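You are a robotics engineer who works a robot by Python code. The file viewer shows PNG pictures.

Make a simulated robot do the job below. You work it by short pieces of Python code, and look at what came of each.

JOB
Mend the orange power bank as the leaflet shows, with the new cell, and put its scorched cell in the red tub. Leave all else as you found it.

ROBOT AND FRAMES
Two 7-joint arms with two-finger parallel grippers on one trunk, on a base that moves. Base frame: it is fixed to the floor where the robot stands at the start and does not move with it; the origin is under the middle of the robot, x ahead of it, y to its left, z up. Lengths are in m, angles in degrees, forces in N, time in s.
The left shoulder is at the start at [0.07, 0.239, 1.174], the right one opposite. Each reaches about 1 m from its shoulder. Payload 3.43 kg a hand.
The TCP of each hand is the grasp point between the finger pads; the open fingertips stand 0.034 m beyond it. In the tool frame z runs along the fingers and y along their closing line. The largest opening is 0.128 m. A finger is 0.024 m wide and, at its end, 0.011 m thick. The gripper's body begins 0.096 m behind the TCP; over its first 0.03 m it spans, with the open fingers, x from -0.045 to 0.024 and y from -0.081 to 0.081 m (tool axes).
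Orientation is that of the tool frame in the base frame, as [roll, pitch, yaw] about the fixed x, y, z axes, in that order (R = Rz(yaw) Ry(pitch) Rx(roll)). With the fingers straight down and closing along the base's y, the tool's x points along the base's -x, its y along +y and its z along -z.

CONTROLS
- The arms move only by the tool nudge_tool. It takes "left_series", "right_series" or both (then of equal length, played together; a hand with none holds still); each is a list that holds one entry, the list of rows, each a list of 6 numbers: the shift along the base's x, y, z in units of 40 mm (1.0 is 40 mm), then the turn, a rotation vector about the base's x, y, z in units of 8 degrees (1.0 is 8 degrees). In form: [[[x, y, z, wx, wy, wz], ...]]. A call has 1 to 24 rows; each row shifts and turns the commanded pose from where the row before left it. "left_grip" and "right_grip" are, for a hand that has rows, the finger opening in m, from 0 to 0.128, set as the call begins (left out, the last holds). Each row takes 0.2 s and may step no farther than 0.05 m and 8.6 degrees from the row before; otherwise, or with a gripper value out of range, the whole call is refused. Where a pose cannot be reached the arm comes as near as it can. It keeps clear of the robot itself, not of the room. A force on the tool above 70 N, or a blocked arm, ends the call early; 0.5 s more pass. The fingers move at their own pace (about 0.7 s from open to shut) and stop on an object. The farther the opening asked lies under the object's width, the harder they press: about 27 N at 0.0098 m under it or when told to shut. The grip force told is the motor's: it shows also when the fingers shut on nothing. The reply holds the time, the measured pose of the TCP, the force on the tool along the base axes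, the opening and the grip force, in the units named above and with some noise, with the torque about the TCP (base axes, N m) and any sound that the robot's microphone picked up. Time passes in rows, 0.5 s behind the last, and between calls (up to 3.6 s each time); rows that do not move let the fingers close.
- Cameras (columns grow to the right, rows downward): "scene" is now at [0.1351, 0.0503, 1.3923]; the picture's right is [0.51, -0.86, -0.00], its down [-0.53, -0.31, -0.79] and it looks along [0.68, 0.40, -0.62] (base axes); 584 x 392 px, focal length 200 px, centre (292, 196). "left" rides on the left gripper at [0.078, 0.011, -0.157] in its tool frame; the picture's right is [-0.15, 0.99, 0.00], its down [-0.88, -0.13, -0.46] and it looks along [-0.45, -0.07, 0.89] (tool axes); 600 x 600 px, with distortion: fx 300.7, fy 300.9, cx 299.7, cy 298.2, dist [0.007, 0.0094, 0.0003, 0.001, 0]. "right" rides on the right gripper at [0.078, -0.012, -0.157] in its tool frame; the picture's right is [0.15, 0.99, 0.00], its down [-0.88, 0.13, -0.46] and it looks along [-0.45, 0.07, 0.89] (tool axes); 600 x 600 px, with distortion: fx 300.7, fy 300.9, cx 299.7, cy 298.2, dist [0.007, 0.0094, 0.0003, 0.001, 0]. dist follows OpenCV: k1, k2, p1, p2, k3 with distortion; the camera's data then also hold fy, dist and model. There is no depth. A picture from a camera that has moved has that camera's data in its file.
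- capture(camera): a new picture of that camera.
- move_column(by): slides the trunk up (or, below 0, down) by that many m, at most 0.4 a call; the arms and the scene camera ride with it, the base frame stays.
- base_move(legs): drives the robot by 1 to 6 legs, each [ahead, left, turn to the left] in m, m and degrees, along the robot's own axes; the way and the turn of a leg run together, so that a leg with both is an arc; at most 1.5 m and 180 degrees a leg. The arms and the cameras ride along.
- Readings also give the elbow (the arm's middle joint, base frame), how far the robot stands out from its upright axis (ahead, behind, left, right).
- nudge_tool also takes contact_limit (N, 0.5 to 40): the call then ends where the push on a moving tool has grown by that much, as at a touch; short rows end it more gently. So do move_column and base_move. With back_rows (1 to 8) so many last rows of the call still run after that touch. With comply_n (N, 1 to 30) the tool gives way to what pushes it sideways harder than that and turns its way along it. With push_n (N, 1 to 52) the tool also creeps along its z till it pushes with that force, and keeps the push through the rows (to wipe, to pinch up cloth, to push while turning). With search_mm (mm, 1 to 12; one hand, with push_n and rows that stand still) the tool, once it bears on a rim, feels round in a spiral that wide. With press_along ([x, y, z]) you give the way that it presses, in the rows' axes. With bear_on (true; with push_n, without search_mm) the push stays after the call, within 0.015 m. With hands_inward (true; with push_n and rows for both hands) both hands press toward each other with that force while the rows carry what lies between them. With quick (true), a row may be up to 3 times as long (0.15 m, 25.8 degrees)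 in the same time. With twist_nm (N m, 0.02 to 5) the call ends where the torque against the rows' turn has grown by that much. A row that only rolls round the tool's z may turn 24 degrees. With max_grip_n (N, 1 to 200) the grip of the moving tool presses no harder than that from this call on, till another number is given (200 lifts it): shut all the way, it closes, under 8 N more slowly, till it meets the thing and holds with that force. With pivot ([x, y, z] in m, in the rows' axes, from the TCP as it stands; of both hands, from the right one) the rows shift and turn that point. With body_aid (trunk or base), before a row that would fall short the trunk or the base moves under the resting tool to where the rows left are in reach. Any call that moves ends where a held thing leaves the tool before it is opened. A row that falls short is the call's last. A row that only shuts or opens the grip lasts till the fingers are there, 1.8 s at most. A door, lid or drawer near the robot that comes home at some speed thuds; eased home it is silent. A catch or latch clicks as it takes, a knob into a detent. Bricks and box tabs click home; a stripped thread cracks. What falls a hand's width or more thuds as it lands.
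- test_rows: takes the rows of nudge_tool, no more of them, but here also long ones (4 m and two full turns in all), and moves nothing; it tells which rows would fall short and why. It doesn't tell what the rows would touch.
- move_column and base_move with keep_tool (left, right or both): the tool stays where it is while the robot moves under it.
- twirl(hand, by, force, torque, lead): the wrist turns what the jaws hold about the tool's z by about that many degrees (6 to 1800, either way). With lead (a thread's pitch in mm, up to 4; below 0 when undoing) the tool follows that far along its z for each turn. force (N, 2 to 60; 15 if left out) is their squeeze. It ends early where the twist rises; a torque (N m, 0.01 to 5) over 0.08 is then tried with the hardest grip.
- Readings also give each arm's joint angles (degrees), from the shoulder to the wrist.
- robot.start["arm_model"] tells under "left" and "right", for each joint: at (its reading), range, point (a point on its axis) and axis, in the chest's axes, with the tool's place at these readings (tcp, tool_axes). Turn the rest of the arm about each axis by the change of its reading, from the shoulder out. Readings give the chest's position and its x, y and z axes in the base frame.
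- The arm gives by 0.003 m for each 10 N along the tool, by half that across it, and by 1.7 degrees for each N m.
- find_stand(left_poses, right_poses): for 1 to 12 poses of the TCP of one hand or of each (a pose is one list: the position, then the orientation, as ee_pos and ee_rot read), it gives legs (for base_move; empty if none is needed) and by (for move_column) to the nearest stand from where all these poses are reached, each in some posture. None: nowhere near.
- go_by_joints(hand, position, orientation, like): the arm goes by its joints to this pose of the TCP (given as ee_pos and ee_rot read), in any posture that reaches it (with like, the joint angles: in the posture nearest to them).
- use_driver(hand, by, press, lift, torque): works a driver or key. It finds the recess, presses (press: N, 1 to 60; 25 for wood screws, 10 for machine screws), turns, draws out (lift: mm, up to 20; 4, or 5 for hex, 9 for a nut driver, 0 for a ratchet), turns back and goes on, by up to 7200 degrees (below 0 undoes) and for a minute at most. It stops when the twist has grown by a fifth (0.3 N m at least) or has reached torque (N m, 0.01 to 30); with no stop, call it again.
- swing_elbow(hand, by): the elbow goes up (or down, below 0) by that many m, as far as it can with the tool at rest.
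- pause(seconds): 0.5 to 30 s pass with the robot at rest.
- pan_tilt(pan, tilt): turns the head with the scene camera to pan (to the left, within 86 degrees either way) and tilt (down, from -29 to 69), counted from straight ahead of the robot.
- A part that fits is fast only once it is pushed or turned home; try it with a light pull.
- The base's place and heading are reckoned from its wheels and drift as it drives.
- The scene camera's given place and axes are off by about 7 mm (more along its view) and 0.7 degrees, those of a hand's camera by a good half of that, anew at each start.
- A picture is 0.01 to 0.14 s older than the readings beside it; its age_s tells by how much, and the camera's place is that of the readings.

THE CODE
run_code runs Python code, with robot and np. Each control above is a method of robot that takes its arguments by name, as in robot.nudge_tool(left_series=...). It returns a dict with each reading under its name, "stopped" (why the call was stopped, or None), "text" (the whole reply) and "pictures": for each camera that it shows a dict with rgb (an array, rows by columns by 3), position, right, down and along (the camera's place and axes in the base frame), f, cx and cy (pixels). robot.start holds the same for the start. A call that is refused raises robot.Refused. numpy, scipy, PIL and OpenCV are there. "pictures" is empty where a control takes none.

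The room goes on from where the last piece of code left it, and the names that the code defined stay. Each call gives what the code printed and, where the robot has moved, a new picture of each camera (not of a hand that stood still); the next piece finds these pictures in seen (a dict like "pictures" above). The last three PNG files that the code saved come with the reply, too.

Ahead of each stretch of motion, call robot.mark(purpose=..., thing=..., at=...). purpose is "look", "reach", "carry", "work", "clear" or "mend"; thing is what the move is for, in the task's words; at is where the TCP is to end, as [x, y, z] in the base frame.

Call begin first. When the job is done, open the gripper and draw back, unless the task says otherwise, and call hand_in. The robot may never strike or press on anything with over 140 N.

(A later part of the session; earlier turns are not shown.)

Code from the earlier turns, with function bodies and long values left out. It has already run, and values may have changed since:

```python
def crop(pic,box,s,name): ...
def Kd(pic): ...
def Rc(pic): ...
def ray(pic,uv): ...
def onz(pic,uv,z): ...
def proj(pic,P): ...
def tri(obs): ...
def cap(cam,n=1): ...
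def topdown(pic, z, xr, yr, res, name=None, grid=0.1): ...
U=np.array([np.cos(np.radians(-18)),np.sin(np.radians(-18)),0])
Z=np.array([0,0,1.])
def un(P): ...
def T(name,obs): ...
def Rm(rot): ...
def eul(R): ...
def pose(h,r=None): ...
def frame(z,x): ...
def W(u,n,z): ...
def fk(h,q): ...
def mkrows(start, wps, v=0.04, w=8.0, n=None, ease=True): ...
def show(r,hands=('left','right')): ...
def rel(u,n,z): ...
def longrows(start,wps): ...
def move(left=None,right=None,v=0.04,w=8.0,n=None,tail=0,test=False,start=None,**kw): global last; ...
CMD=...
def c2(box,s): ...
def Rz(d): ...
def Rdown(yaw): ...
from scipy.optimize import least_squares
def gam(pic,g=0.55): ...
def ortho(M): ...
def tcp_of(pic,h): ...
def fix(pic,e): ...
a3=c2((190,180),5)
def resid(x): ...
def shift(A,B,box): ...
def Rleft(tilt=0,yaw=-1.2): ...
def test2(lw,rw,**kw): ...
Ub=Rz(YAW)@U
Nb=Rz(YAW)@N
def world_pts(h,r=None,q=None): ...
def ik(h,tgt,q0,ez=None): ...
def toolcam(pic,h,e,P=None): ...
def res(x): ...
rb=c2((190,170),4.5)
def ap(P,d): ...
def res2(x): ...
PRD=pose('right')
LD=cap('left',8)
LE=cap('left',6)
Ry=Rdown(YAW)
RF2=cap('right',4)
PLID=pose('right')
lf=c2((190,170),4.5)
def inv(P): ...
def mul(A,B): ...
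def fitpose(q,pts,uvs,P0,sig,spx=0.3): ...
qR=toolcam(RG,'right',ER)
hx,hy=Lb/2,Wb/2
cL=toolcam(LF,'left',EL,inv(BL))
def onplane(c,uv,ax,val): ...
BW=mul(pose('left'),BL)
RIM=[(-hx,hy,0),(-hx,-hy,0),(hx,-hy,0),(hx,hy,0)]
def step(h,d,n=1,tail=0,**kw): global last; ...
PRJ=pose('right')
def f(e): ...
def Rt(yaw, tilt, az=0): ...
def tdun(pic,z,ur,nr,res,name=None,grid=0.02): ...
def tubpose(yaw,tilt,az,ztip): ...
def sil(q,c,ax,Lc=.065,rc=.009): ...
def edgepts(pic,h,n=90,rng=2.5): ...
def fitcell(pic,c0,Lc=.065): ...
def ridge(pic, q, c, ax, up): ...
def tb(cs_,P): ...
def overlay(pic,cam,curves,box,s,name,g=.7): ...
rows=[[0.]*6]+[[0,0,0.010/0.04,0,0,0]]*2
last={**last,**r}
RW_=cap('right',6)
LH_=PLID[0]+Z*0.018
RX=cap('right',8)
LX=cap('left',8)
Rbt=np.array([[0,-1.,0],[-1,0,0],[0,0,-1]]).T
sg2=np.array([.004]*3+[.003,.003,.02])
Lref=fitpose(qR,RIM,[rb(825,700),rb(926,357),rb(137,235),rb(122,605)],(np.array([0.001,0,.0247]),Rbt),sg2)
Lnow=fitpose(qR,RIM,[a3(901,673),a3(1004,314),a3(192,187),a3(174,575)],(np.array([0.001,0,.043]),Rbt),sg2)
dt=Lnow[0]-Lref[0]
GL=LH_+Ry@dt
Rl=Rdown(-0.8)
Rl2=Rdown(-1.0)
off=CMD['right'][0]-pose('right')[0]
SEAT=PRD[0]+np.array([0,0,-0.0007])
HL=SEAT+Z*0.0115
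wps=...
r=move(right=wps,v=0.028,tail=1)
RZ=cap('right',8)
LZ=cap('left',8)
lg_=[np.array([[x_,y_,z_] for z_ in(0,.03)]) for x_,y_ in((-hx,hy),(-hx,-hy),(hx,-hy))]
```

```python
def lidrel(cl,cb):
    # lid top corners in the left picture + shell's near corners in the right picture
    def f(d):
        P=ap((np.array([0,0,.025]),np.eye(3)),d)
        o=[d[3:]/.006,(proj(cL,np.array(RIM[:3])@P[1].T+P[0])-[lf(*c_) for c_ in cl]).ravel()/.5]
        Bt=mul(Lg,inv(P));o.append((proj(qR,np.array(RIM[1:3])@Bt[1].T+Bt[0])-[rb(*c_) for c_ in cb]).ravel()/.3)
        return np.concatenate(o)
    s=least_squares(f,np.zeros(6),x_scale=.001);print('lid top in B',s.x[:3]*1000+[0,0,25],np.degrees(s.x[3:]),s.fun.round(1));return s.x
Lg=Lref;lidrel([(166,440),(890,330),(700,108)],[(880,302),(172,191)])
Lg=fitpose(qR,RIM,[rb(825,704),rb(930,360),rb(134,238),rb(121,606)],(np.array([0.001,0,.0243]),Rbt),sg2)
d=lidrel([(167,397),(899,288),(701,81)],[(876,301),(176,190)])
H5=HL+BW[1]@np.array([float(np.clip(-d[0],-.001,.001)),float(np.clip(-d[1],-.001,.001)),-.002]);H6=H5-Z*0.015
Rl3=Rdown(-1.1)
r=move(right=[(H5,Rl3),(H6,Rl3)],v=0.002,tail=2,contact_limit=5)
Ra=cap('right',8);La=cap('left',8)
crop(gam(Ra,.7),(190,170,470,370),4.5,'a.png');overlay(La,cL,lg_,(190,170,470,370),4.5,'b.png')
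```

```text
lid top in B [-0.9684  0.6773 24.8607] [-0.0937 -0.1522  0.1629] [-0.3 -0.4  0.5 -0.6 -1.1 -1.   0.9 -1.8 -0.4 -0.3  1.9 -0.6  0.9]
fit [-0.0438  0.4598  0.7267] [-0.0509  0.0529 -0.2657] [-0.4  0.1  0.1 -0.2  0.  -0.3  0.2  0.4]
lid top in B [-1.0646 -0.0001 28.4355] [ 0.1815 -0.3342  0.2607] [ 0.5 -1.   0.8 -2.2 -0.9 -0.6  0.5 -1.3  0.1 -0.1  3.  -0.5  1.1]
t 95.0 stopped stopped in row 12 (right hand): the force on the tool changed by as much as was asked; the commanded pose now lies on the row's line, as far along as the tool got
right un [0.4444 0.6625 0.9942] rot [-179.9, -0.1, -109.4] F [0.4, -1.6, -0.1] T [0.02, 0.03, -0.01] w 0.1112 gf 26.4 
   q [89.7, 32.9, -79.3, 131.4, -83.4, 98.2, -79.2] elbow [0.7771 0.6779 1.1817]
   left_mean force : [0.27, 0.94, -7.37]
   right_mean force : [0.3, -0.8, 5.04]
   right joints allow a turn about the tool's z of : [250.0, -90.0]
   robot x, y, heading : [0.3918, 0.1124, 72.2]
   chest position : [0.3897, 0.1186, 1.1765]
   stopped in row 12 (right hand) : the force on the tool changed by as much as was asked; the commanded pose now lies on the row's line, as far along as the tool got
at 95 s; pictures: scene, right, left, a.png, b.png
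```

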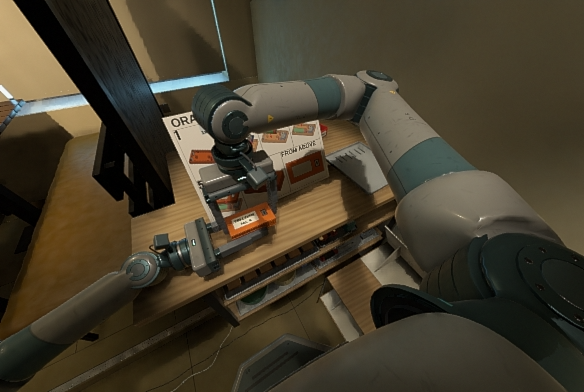

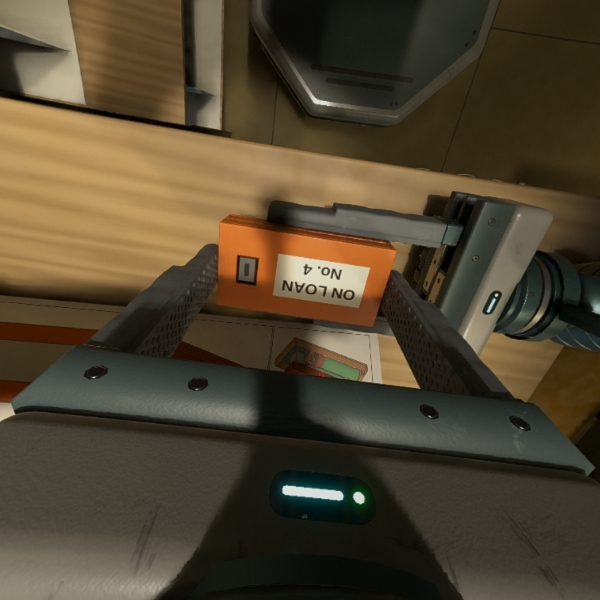

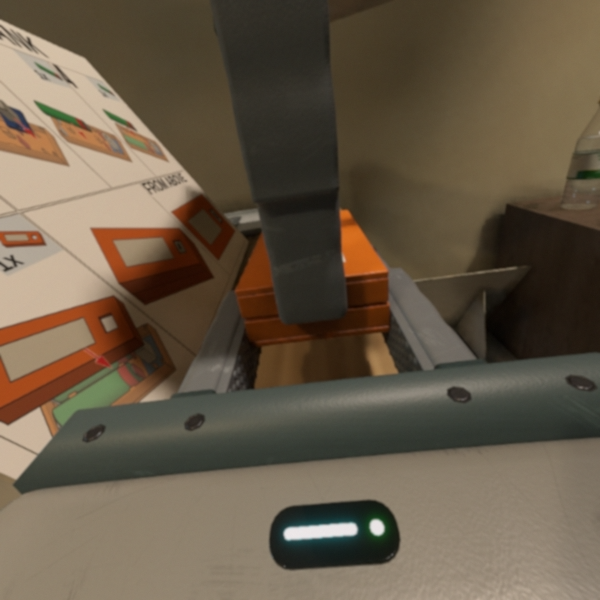

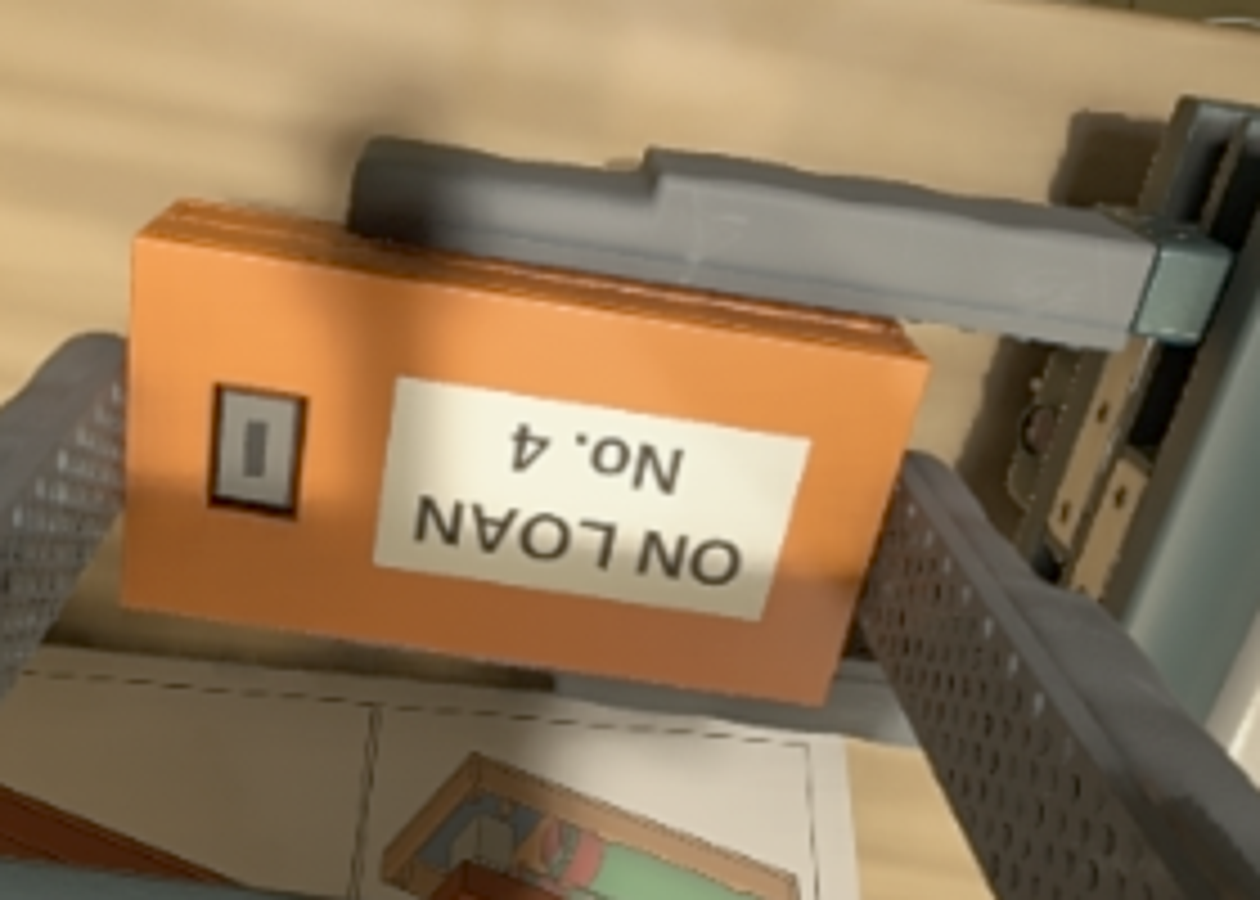

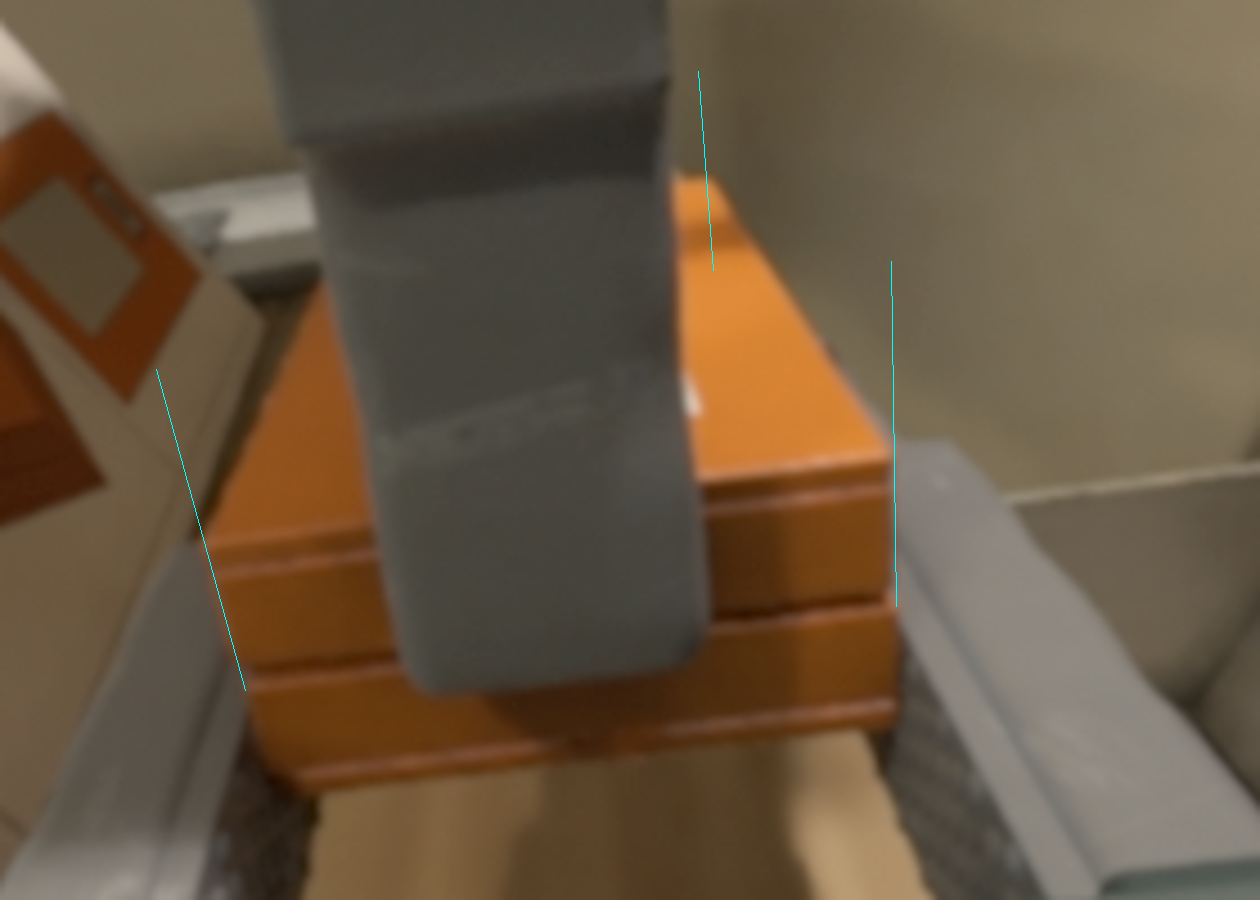

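```python
robot.mark(purpose='work',thing='lid of the orange power bank, pressed home',at=list(pose('right')[0]-Z*0.005))
r=step('right',-Z*0.009-Nb*0.0003,n=6,tail=3,contact_limit=20)
show(r,('left',))
Rb_=cap('right',8);Lb_=cap('left',8)
crop(gam(Rb_,.7),(190,170,470,370),4.5,'a.png');crop(gam(Lb_,.7),(190,190,470,390),4.5,'b.png')
print(shift(LD,Lb_,(350,262,395,300)),shift(LD,Lb_,(233,280,272,312)),shift(LD,Lb_,(342,205,365,230)),shift(LD,Lb_,(350,318,395,340)))
```

```text
t 97.2 stopped None
right un [0.4441 0.6619 0.9903] rot [179.9, 0.1, -109.3] F [0.8, -1.5, 13.5] T [-0.1, 0.04, 0.05] w 0.1112 gf 27.0 
   q [89.2, 33.0, -79.4, 131.6, -84.0, 98.0, -79.3] elbow [0.7755 0.6799 1.1785]
   left_mean force : [-0.17, 1.46, -15.81]
   right_mean force : [-0.13, -1.38, 14.1]
   right joints allow a turn about the tool's z of : [250.0, -90.0]
   robot x, y, heading : [0.3918, 0.1124, 72.2]
   chest position : [0.3898, 0.1186, 1.1765]
   heard : snap
t 97.2 stopped None
left un [0.4384 0.6621 0.9407] rot [86.6, -89.6, 74.0] F [0.5, 1.3, -15.0] T [-0.01, 0.04, -0.02] w 0.0576 gf 27.0 
   q [45.7, 34.1, -75.2, 119.5, 117.4, -15.0, 116.5] elbow [-0.1207  0.5674  0.9205]
   left_mean force : [-0.17, 1.46, -15.81]
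   right_mean force : [-0.13, -1.38, 14.1]
   right joints allow a turn about the tool's z of : [250.0, -90.0]
   robot x, y, heading : [0.3918, 0.1124, 72.2]
   chest position : [0.3898, 0.1186, 1.1765]
   heard : snap
(array([-0.53,  0.24]), 0.999) (array([-1.74,  0.3 ]), 0.941) (array([0.53, 0.33]), 0.988) (array([0.19, 0.21]), 0.951)
at 97 s; pictures: scene, right, left, a.png, b.png
```

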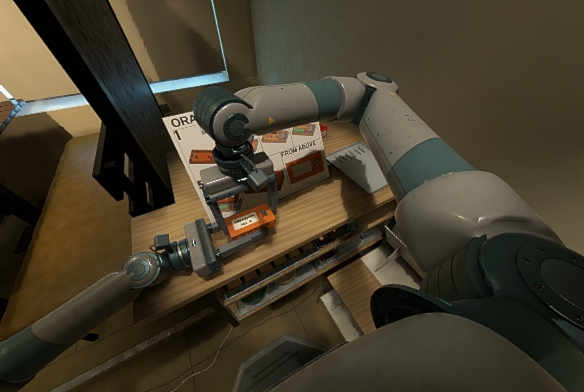

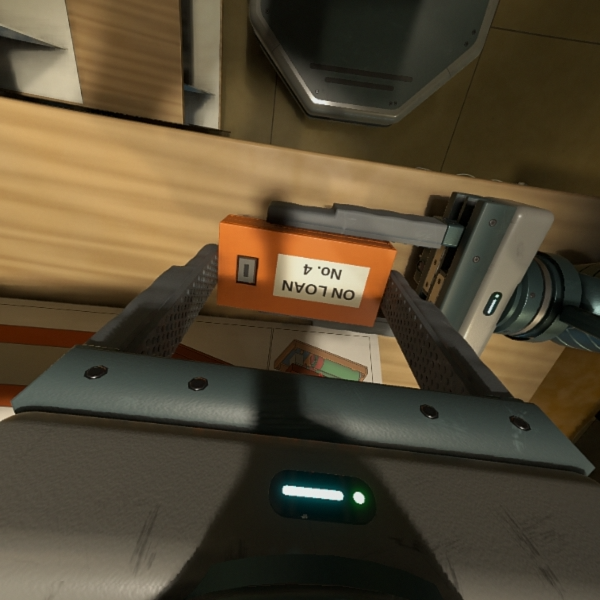

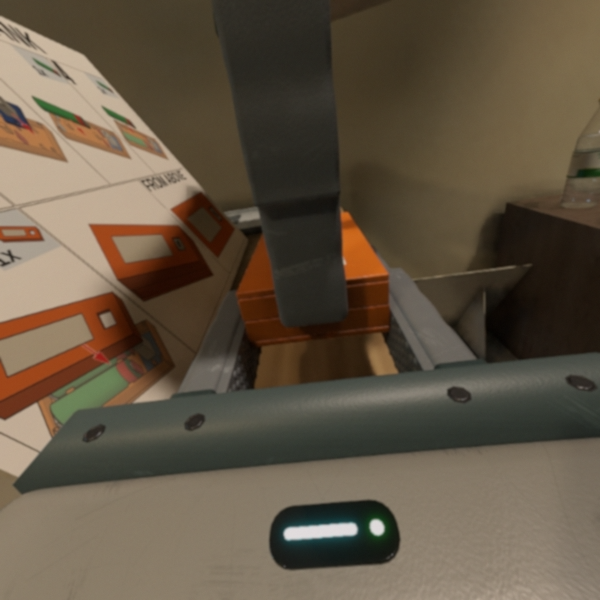

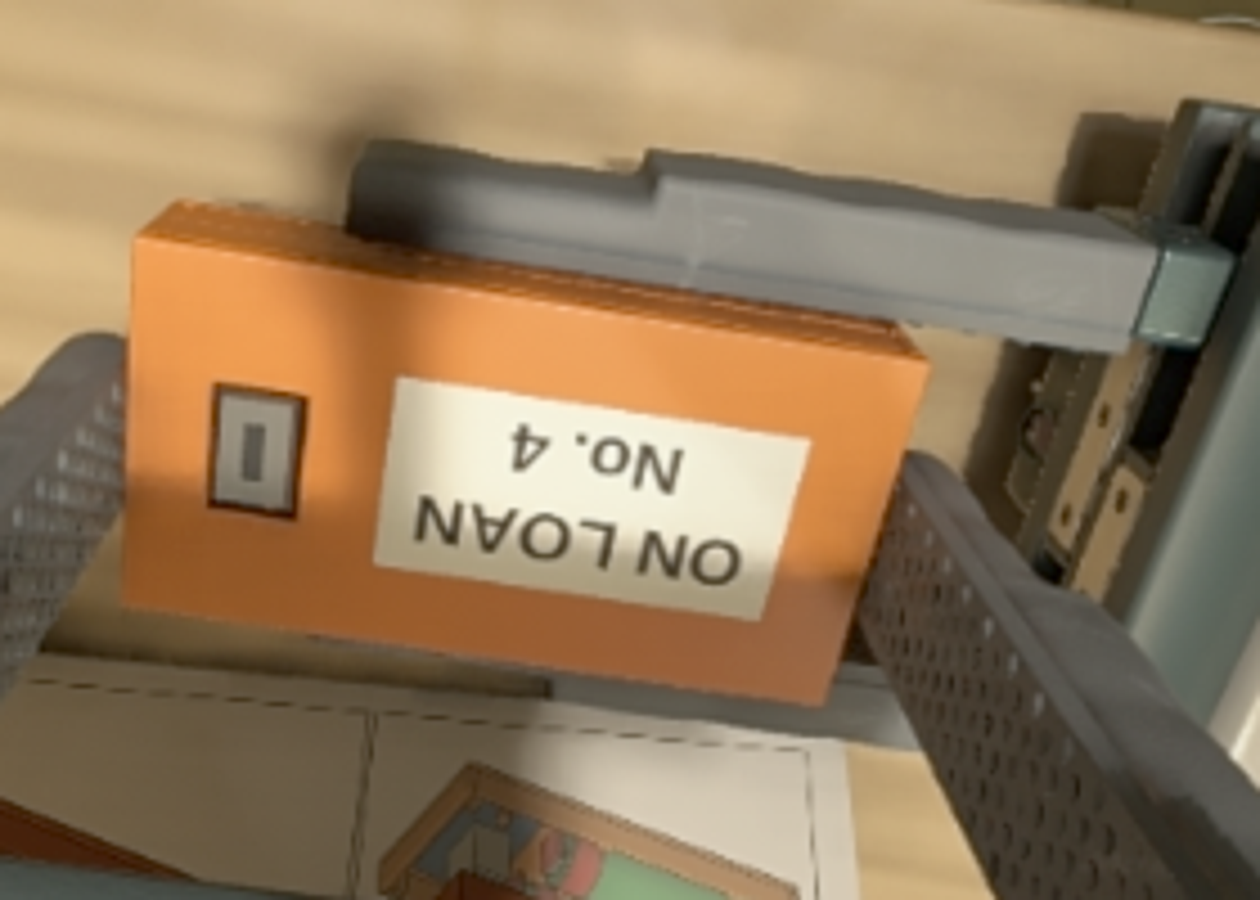

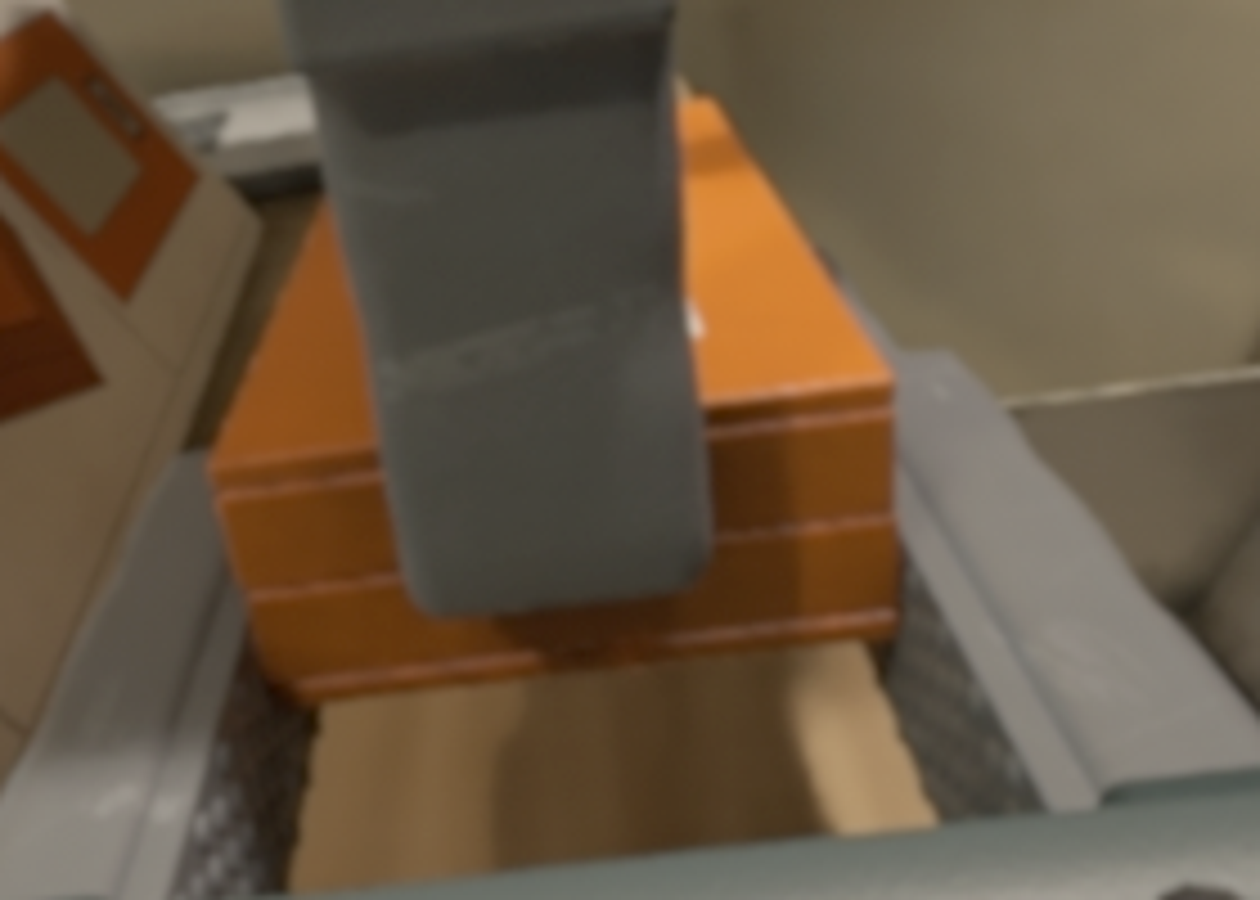

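```python
robot.mark(purpose='work',thing='lid of the orange power bank, tried with a light pull',at=list(pose('right')[0]+Z*0.006))
r=step('right',Z*0.0102,n=4,tail=4)
Lc_=cap('left',8);Rc_=cap('right',6)
crop(gam(Lc_,.7),(190,190,470,390),4.5,'b.png')
print(shift(Lb_,Lc_,(350,262,395,300)),shift(Lb_,Lc_,(342,205,365,230)),shift(Lb_,Lc_,(350,318,395,340)))
```

```text
t 98.8 stopped None
right un [0.4428 0.6609 0.9939] rot [-180.0, 0.2, -109.3] F [1.2, -0.2, -3.8] T [0.05, 0.0, 0.03] w 0.1112 gf 27.1 
   q [89.6, 32.9, -79.2, 131.5, -83.5, 98.3, -79.2] elbow [0.7763 0.6776 1.1798]
   left_mean force : [-0.54, 0.61, 1.44]
   right_mean force : [0.25, -0.26, -2.86]
   right joints allow a turn about the tool's z of : [250.0, -90.0]
   robot x, y, heading : [0.3918, 0.1124, 72.2]
   chest position : [0.3898, 0.1186, 1.1765]
(array([ 0.01, -0.06]), 1.0) (array([0.09, 0.2 ]), 0.994) (array([-0.17, -0.14]), 0.979)
at 99 s; pictures: scene, right, left, b.png
```

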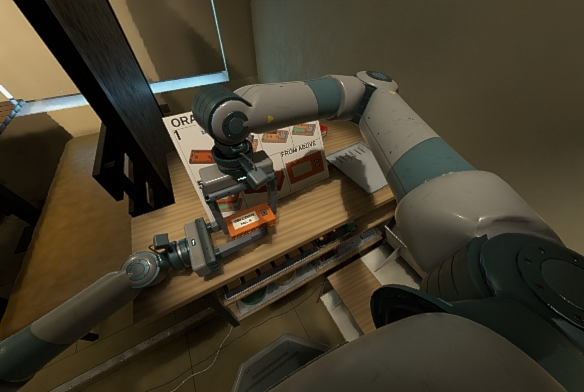

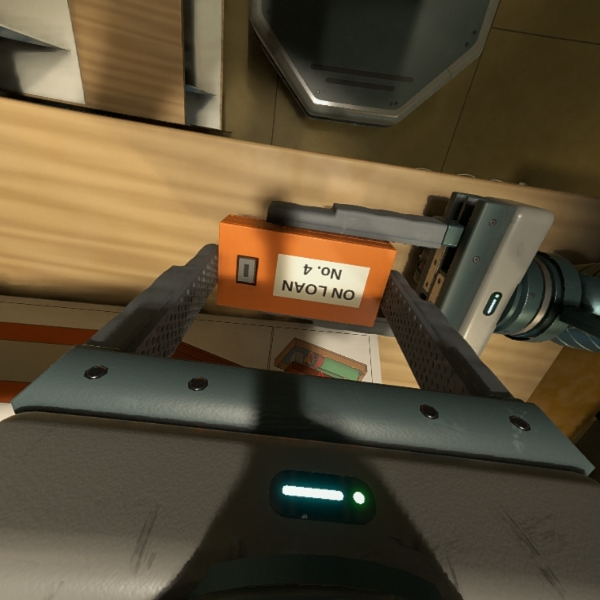

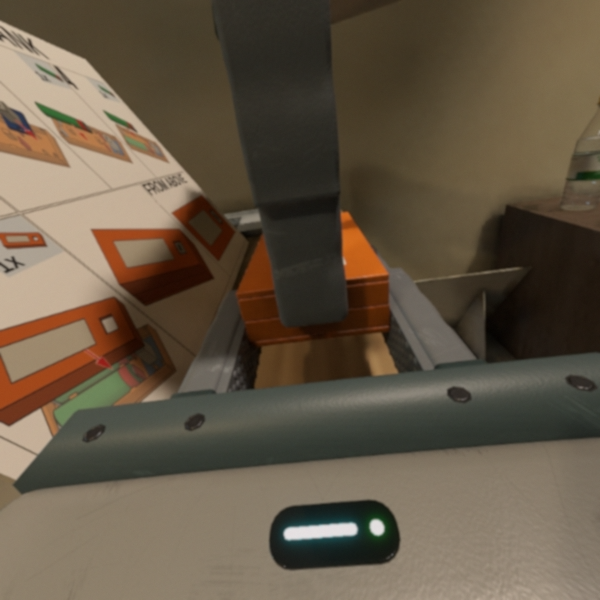

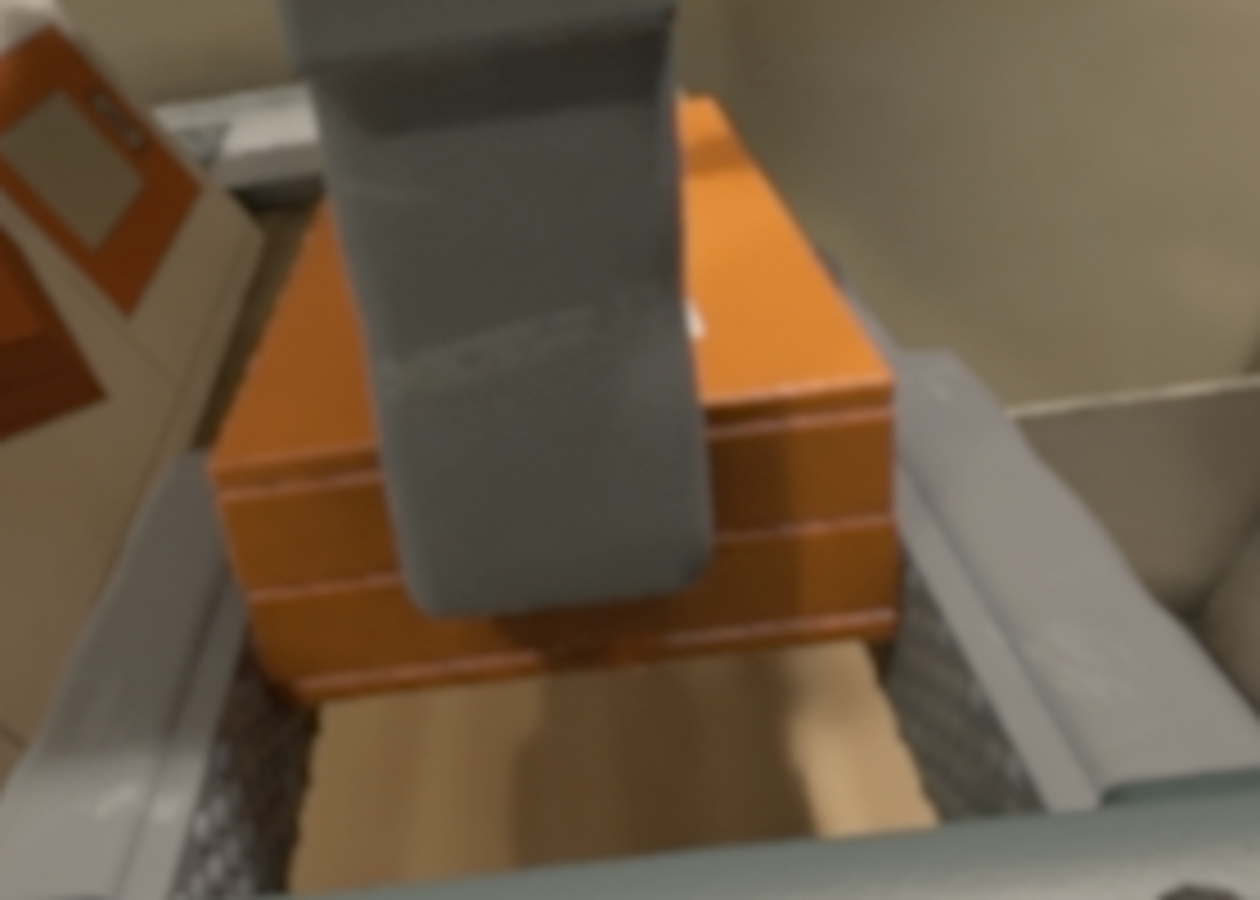

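```python
CMD={}
HOME=W(.5456,.6315,.9285)
robot.mark(purpose='carry',thing='orange power bank, back to its place',at=list(HOME))
pr,Rr=pose('right');pl,Rlf=pose('left')
Rh=Rdown(-1.1)
rw=[(pr+Ub*0.06,Rh),(W(.535,.652,.985),Rh),(HOME+Z*0.03,Rh),(HOME+Z*0.005,Rh)]
lw=[(pl-Ub*0.06+Z*0.005,Rlf),(pl-Ub*0.12+Z*0.06,Rlf)]
n=8
rr=[[0.]*6]+mkrows((pr,Rr),rw,n=n);ll=[[0.]*6]+mkrows((pl,Rlf),lw,n=n)
t=robot.test_rows(left_series=[ll],right_series=[rr])['text'];print(t)
if t.startswith('every'):
    r=robot.nudge_tool(left_series=[ll],right_series=[rr],left_grip=0.10);last={**last,**r};show(r)
    if not r['stopped']:
        r=step('right',-Z*0.008,n=6,tail=2,contact_limit=3)
    Rd_=cap('right',6);Ld_=cap('left',6)
    crop(gam(Ld_,.7),(230,200,430,350),6,'b.png')
```

```text
every row is in reach
t 101.6 stopped None
left un [0.3198 0.664  1.003 ] rot [96.6, -89.6, 64.1] F [0.1, -0.2, -0.1] T [0.0, -0.04, 0.04] w 0.1 gf 0.1 
   q [40.5, 48.8, -59.1, 126.6, 129.9, -27.3, 112.3] elbow [-0.2097  0.5064  0.9632]
right un [0.5463 0.6326 0.9342] rot [-179.8, 0.0, -109.4] F [1.0, -0.2, -2.0] T [0.0, 0.04, 0.01] w 0.1112 gf 27.1 
   q [80.7, 50.4, -81.0, 141.0, -92.5, 95.9, -88.2] elbow [0.883  0.5959 1.1425]
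   left joints allow a turn about the tool's z of : [310.0, -90.0]
   right joints allow a turn about the tool's z of : [260.0, -80.0]
   robot x, y, heading : [0.3918, 0.1124, 72.2]
   chest position : [0.3914, 0.1185, 1.1821]
t 103.6 stopped stopped in row 7 (right hand): the force on the tool changed by as much as was asked; the commanded pose now lies on the row's line, as far along as the tool got
right un [0.547  0.6325 0.9295] rot [-179.8, 0.1, -109.4] F [1.2, 0.0, -0.4] T [0.01, -0.04, -0.07] w 0.1112 gf 26.8 
   q [80.0, 50.3, -81.4, 140.9, -93.6, 95.8, -88.1] elbow [0.8782 0.5982 1.1379]
   right joints allow a turn about the tool's z of : [260.0, -80.0]
   robot x, y, heading : [0.3918, 0.1124, 72.2]
   chest position : [0.3913, 0.1183, 1.1821]
   stopped in row 7 (right hand) : the force on the tool changed by as much as was asked; the commanded pose now lies on the row's line, as far along as the tool got
at 104 s; pictures: scene, right, left, b.png
```

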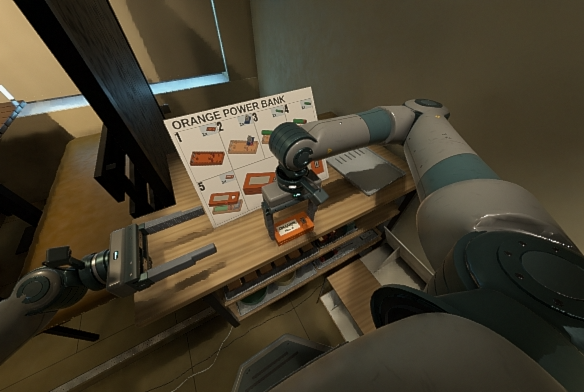

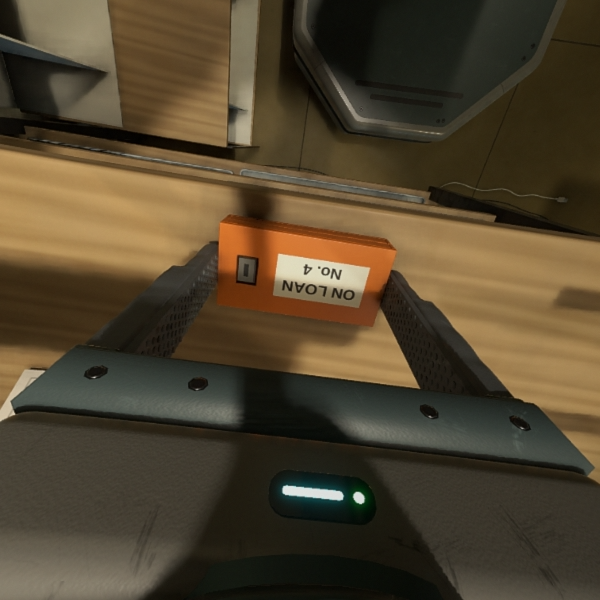

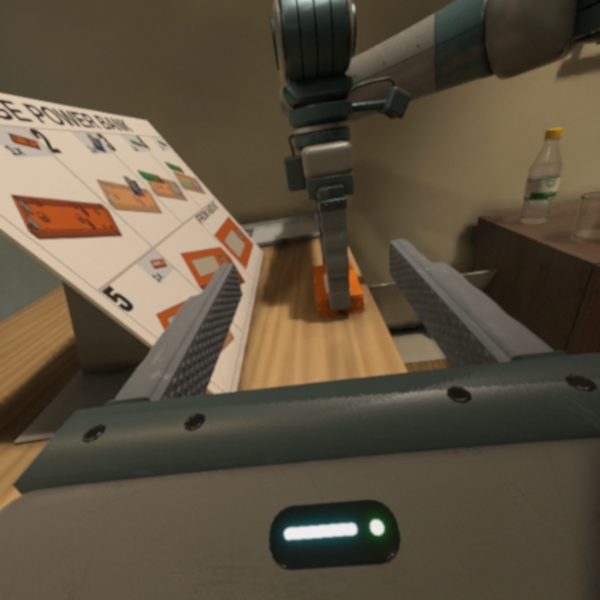

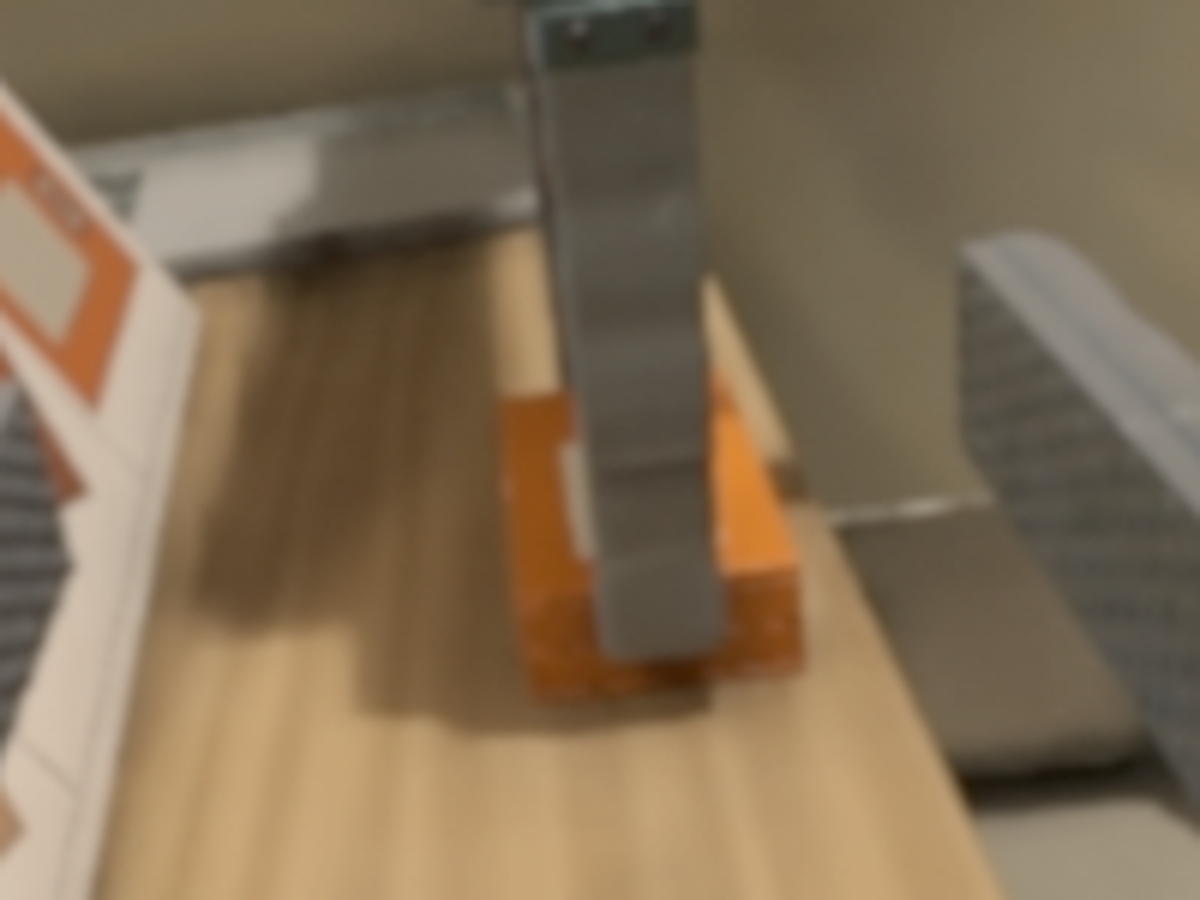

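```python
pr,Rr=pose('right');END=W(.55,.645,1.06)
robot.mark(purpose='clear',thing='orange power bank',at=list(END))
rr=[[0.]*6]+mkrows((pr,Rr),[(pr+Z*0.035,Rr),(END,Rr)],v=0.03)
r=robot.nudge_tool(right_series=[rr],right_grip=0.128);last={**last,**r};show(r)
Re_=cap('right',6);Le_=cap('left',8);Se_=cap('scene',8)
crop(Re_,(225,140,395,275),6.5,'a.png');crop(gam(Le_,.7),(290,240,390,335),10,'b.png');crop(Se_,(150,80,420,260),4.5,'c.png')
```

```text
t 105.5 stopped None
left un [0.3196 0.6642 1.0034] rot [86.4, -89.6, 74.2] F [0.9, 0.4, 0.0] T [-0.01, -0.01, 0.01] w 0.1 gf 0.0 
   q [40.3, 48.7, -59.0, 126.4, 130.0, -27.4, 112.0] elbow [-0.2097  0.5064  0.9632]
right un [0.5487 0.6449 1.0588] rot [-179.8, 0.0, -109.4] F [0.2, 0.0, 0.7] T [0.01, 0.03, -0.01] w 0.1281 gf 0.1 
   q [94.4, 49.1, -72.8, 135.7, -73.2, 102.3, -89.3] elbow [0.872  0.6057 1.2141]
   right joints allow a turn about the tool's z of : [270.0, -80.0]
   robot x, y, heading : [0.3918, 0.1124, 72.2]
   chest position : [0.3907, 0.1177, 1.1831]
at 106 s; pictures: scene, right, a.png, b.png, c.png
```

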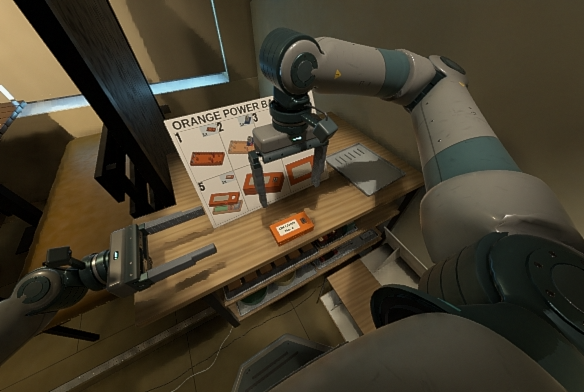

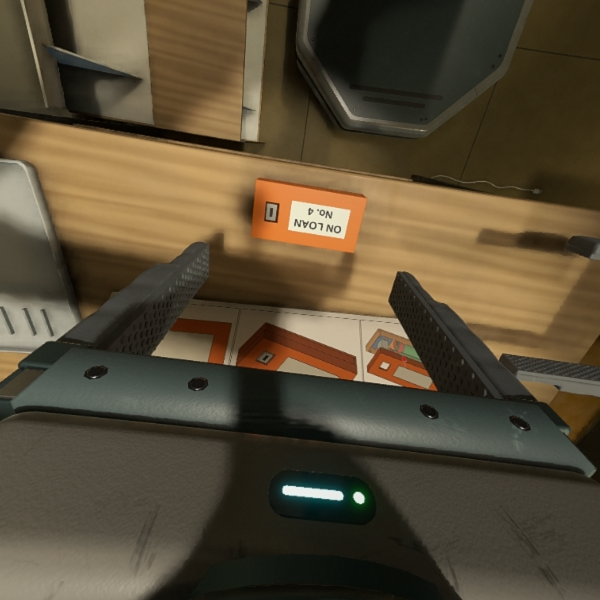

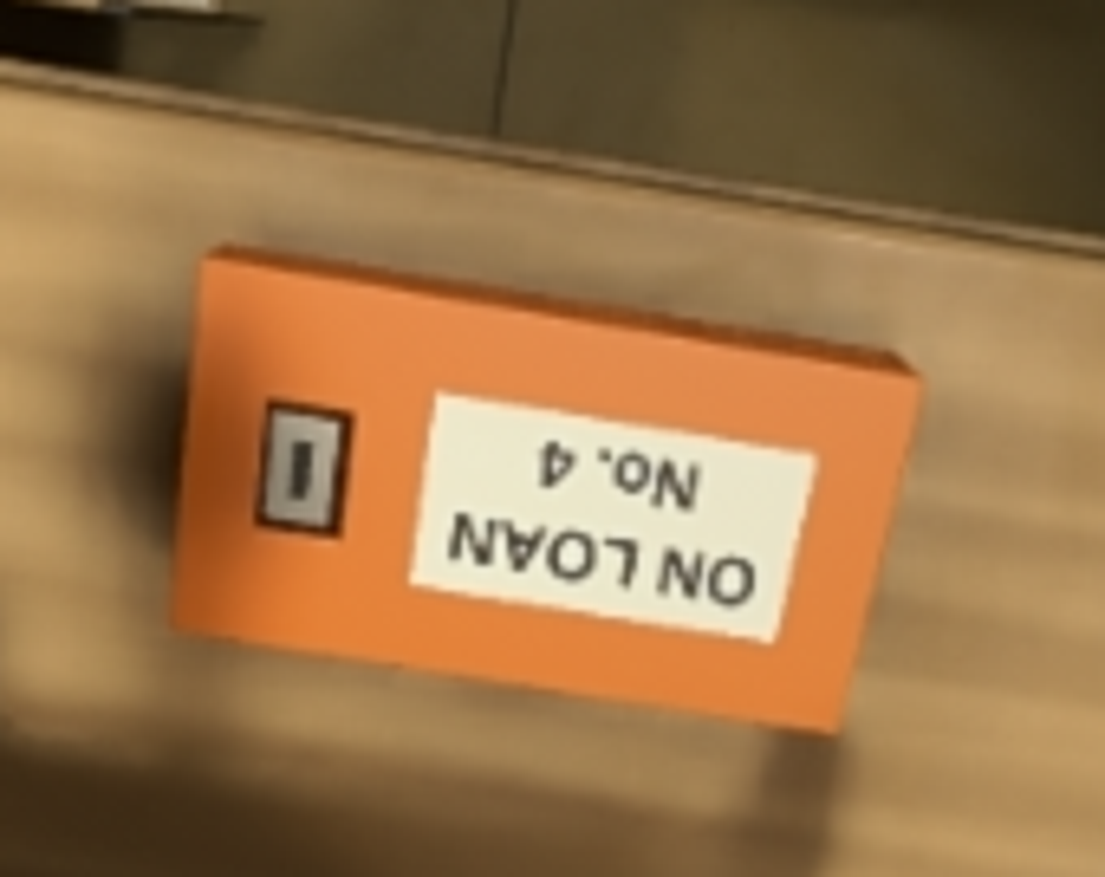

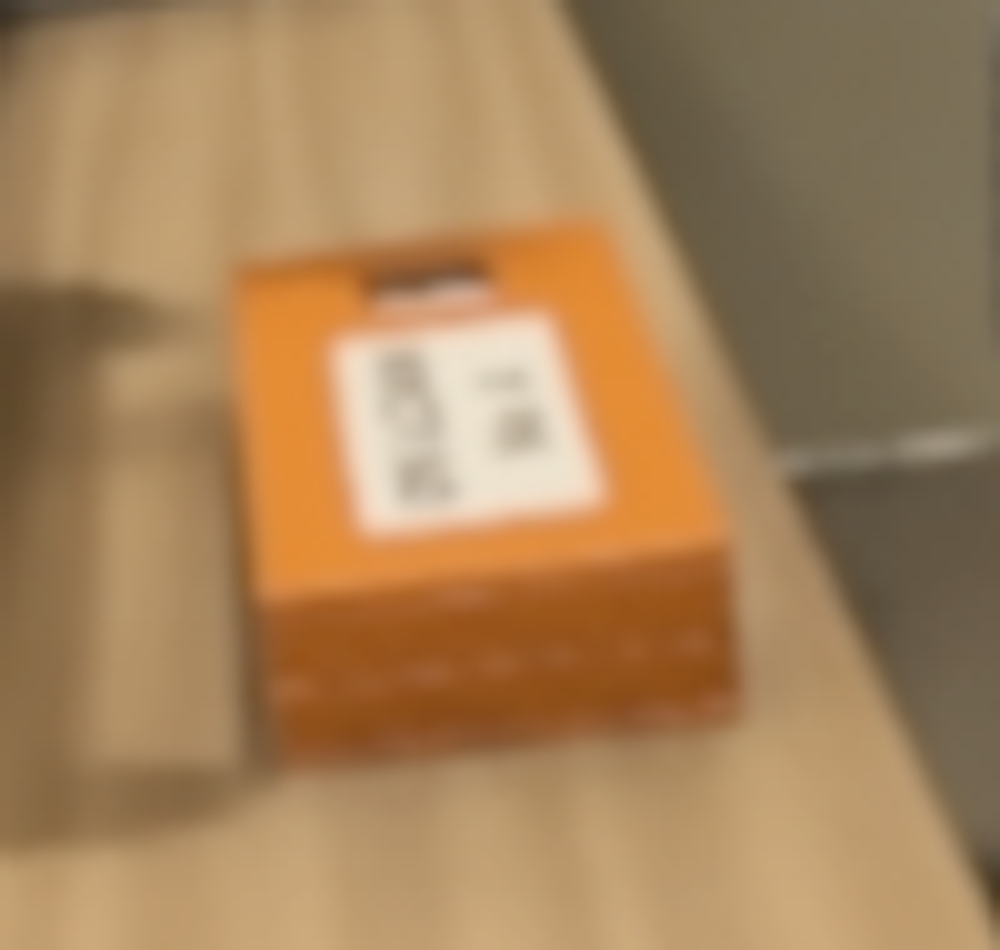

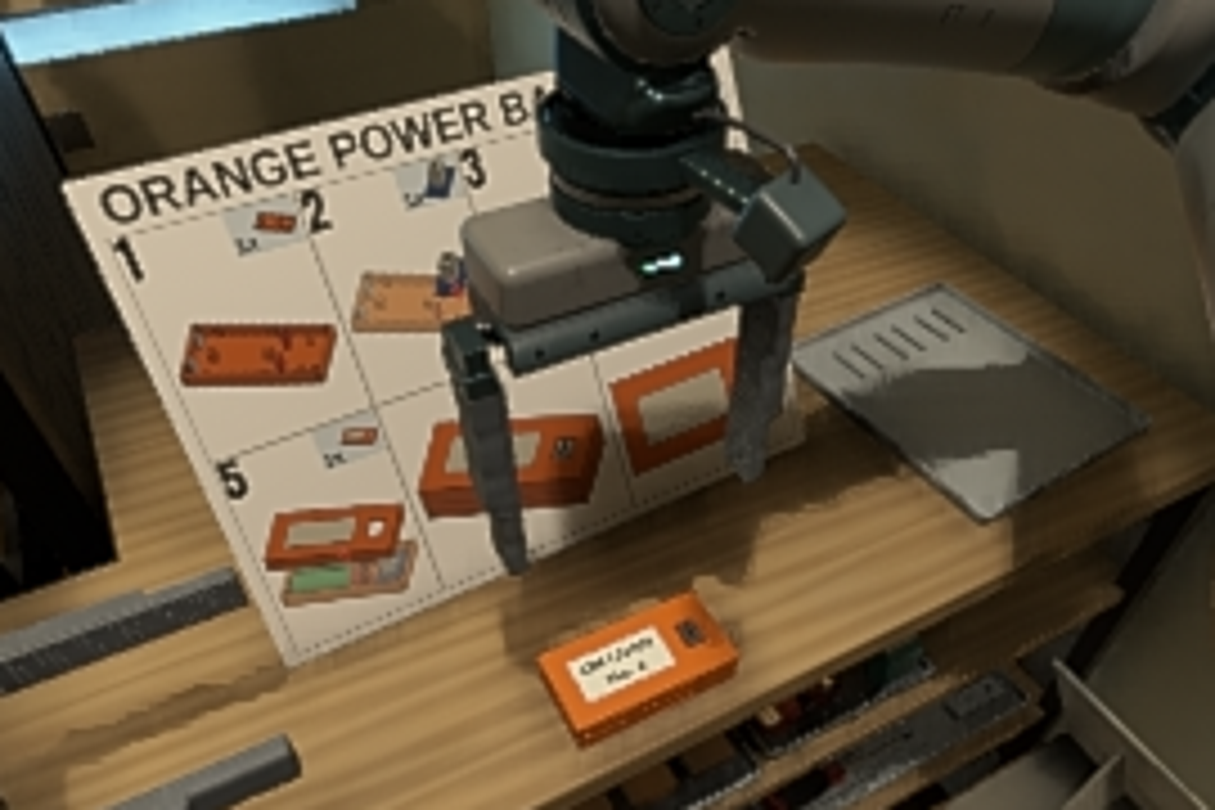

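Request:
hand_in()

```text
Handed in.
```

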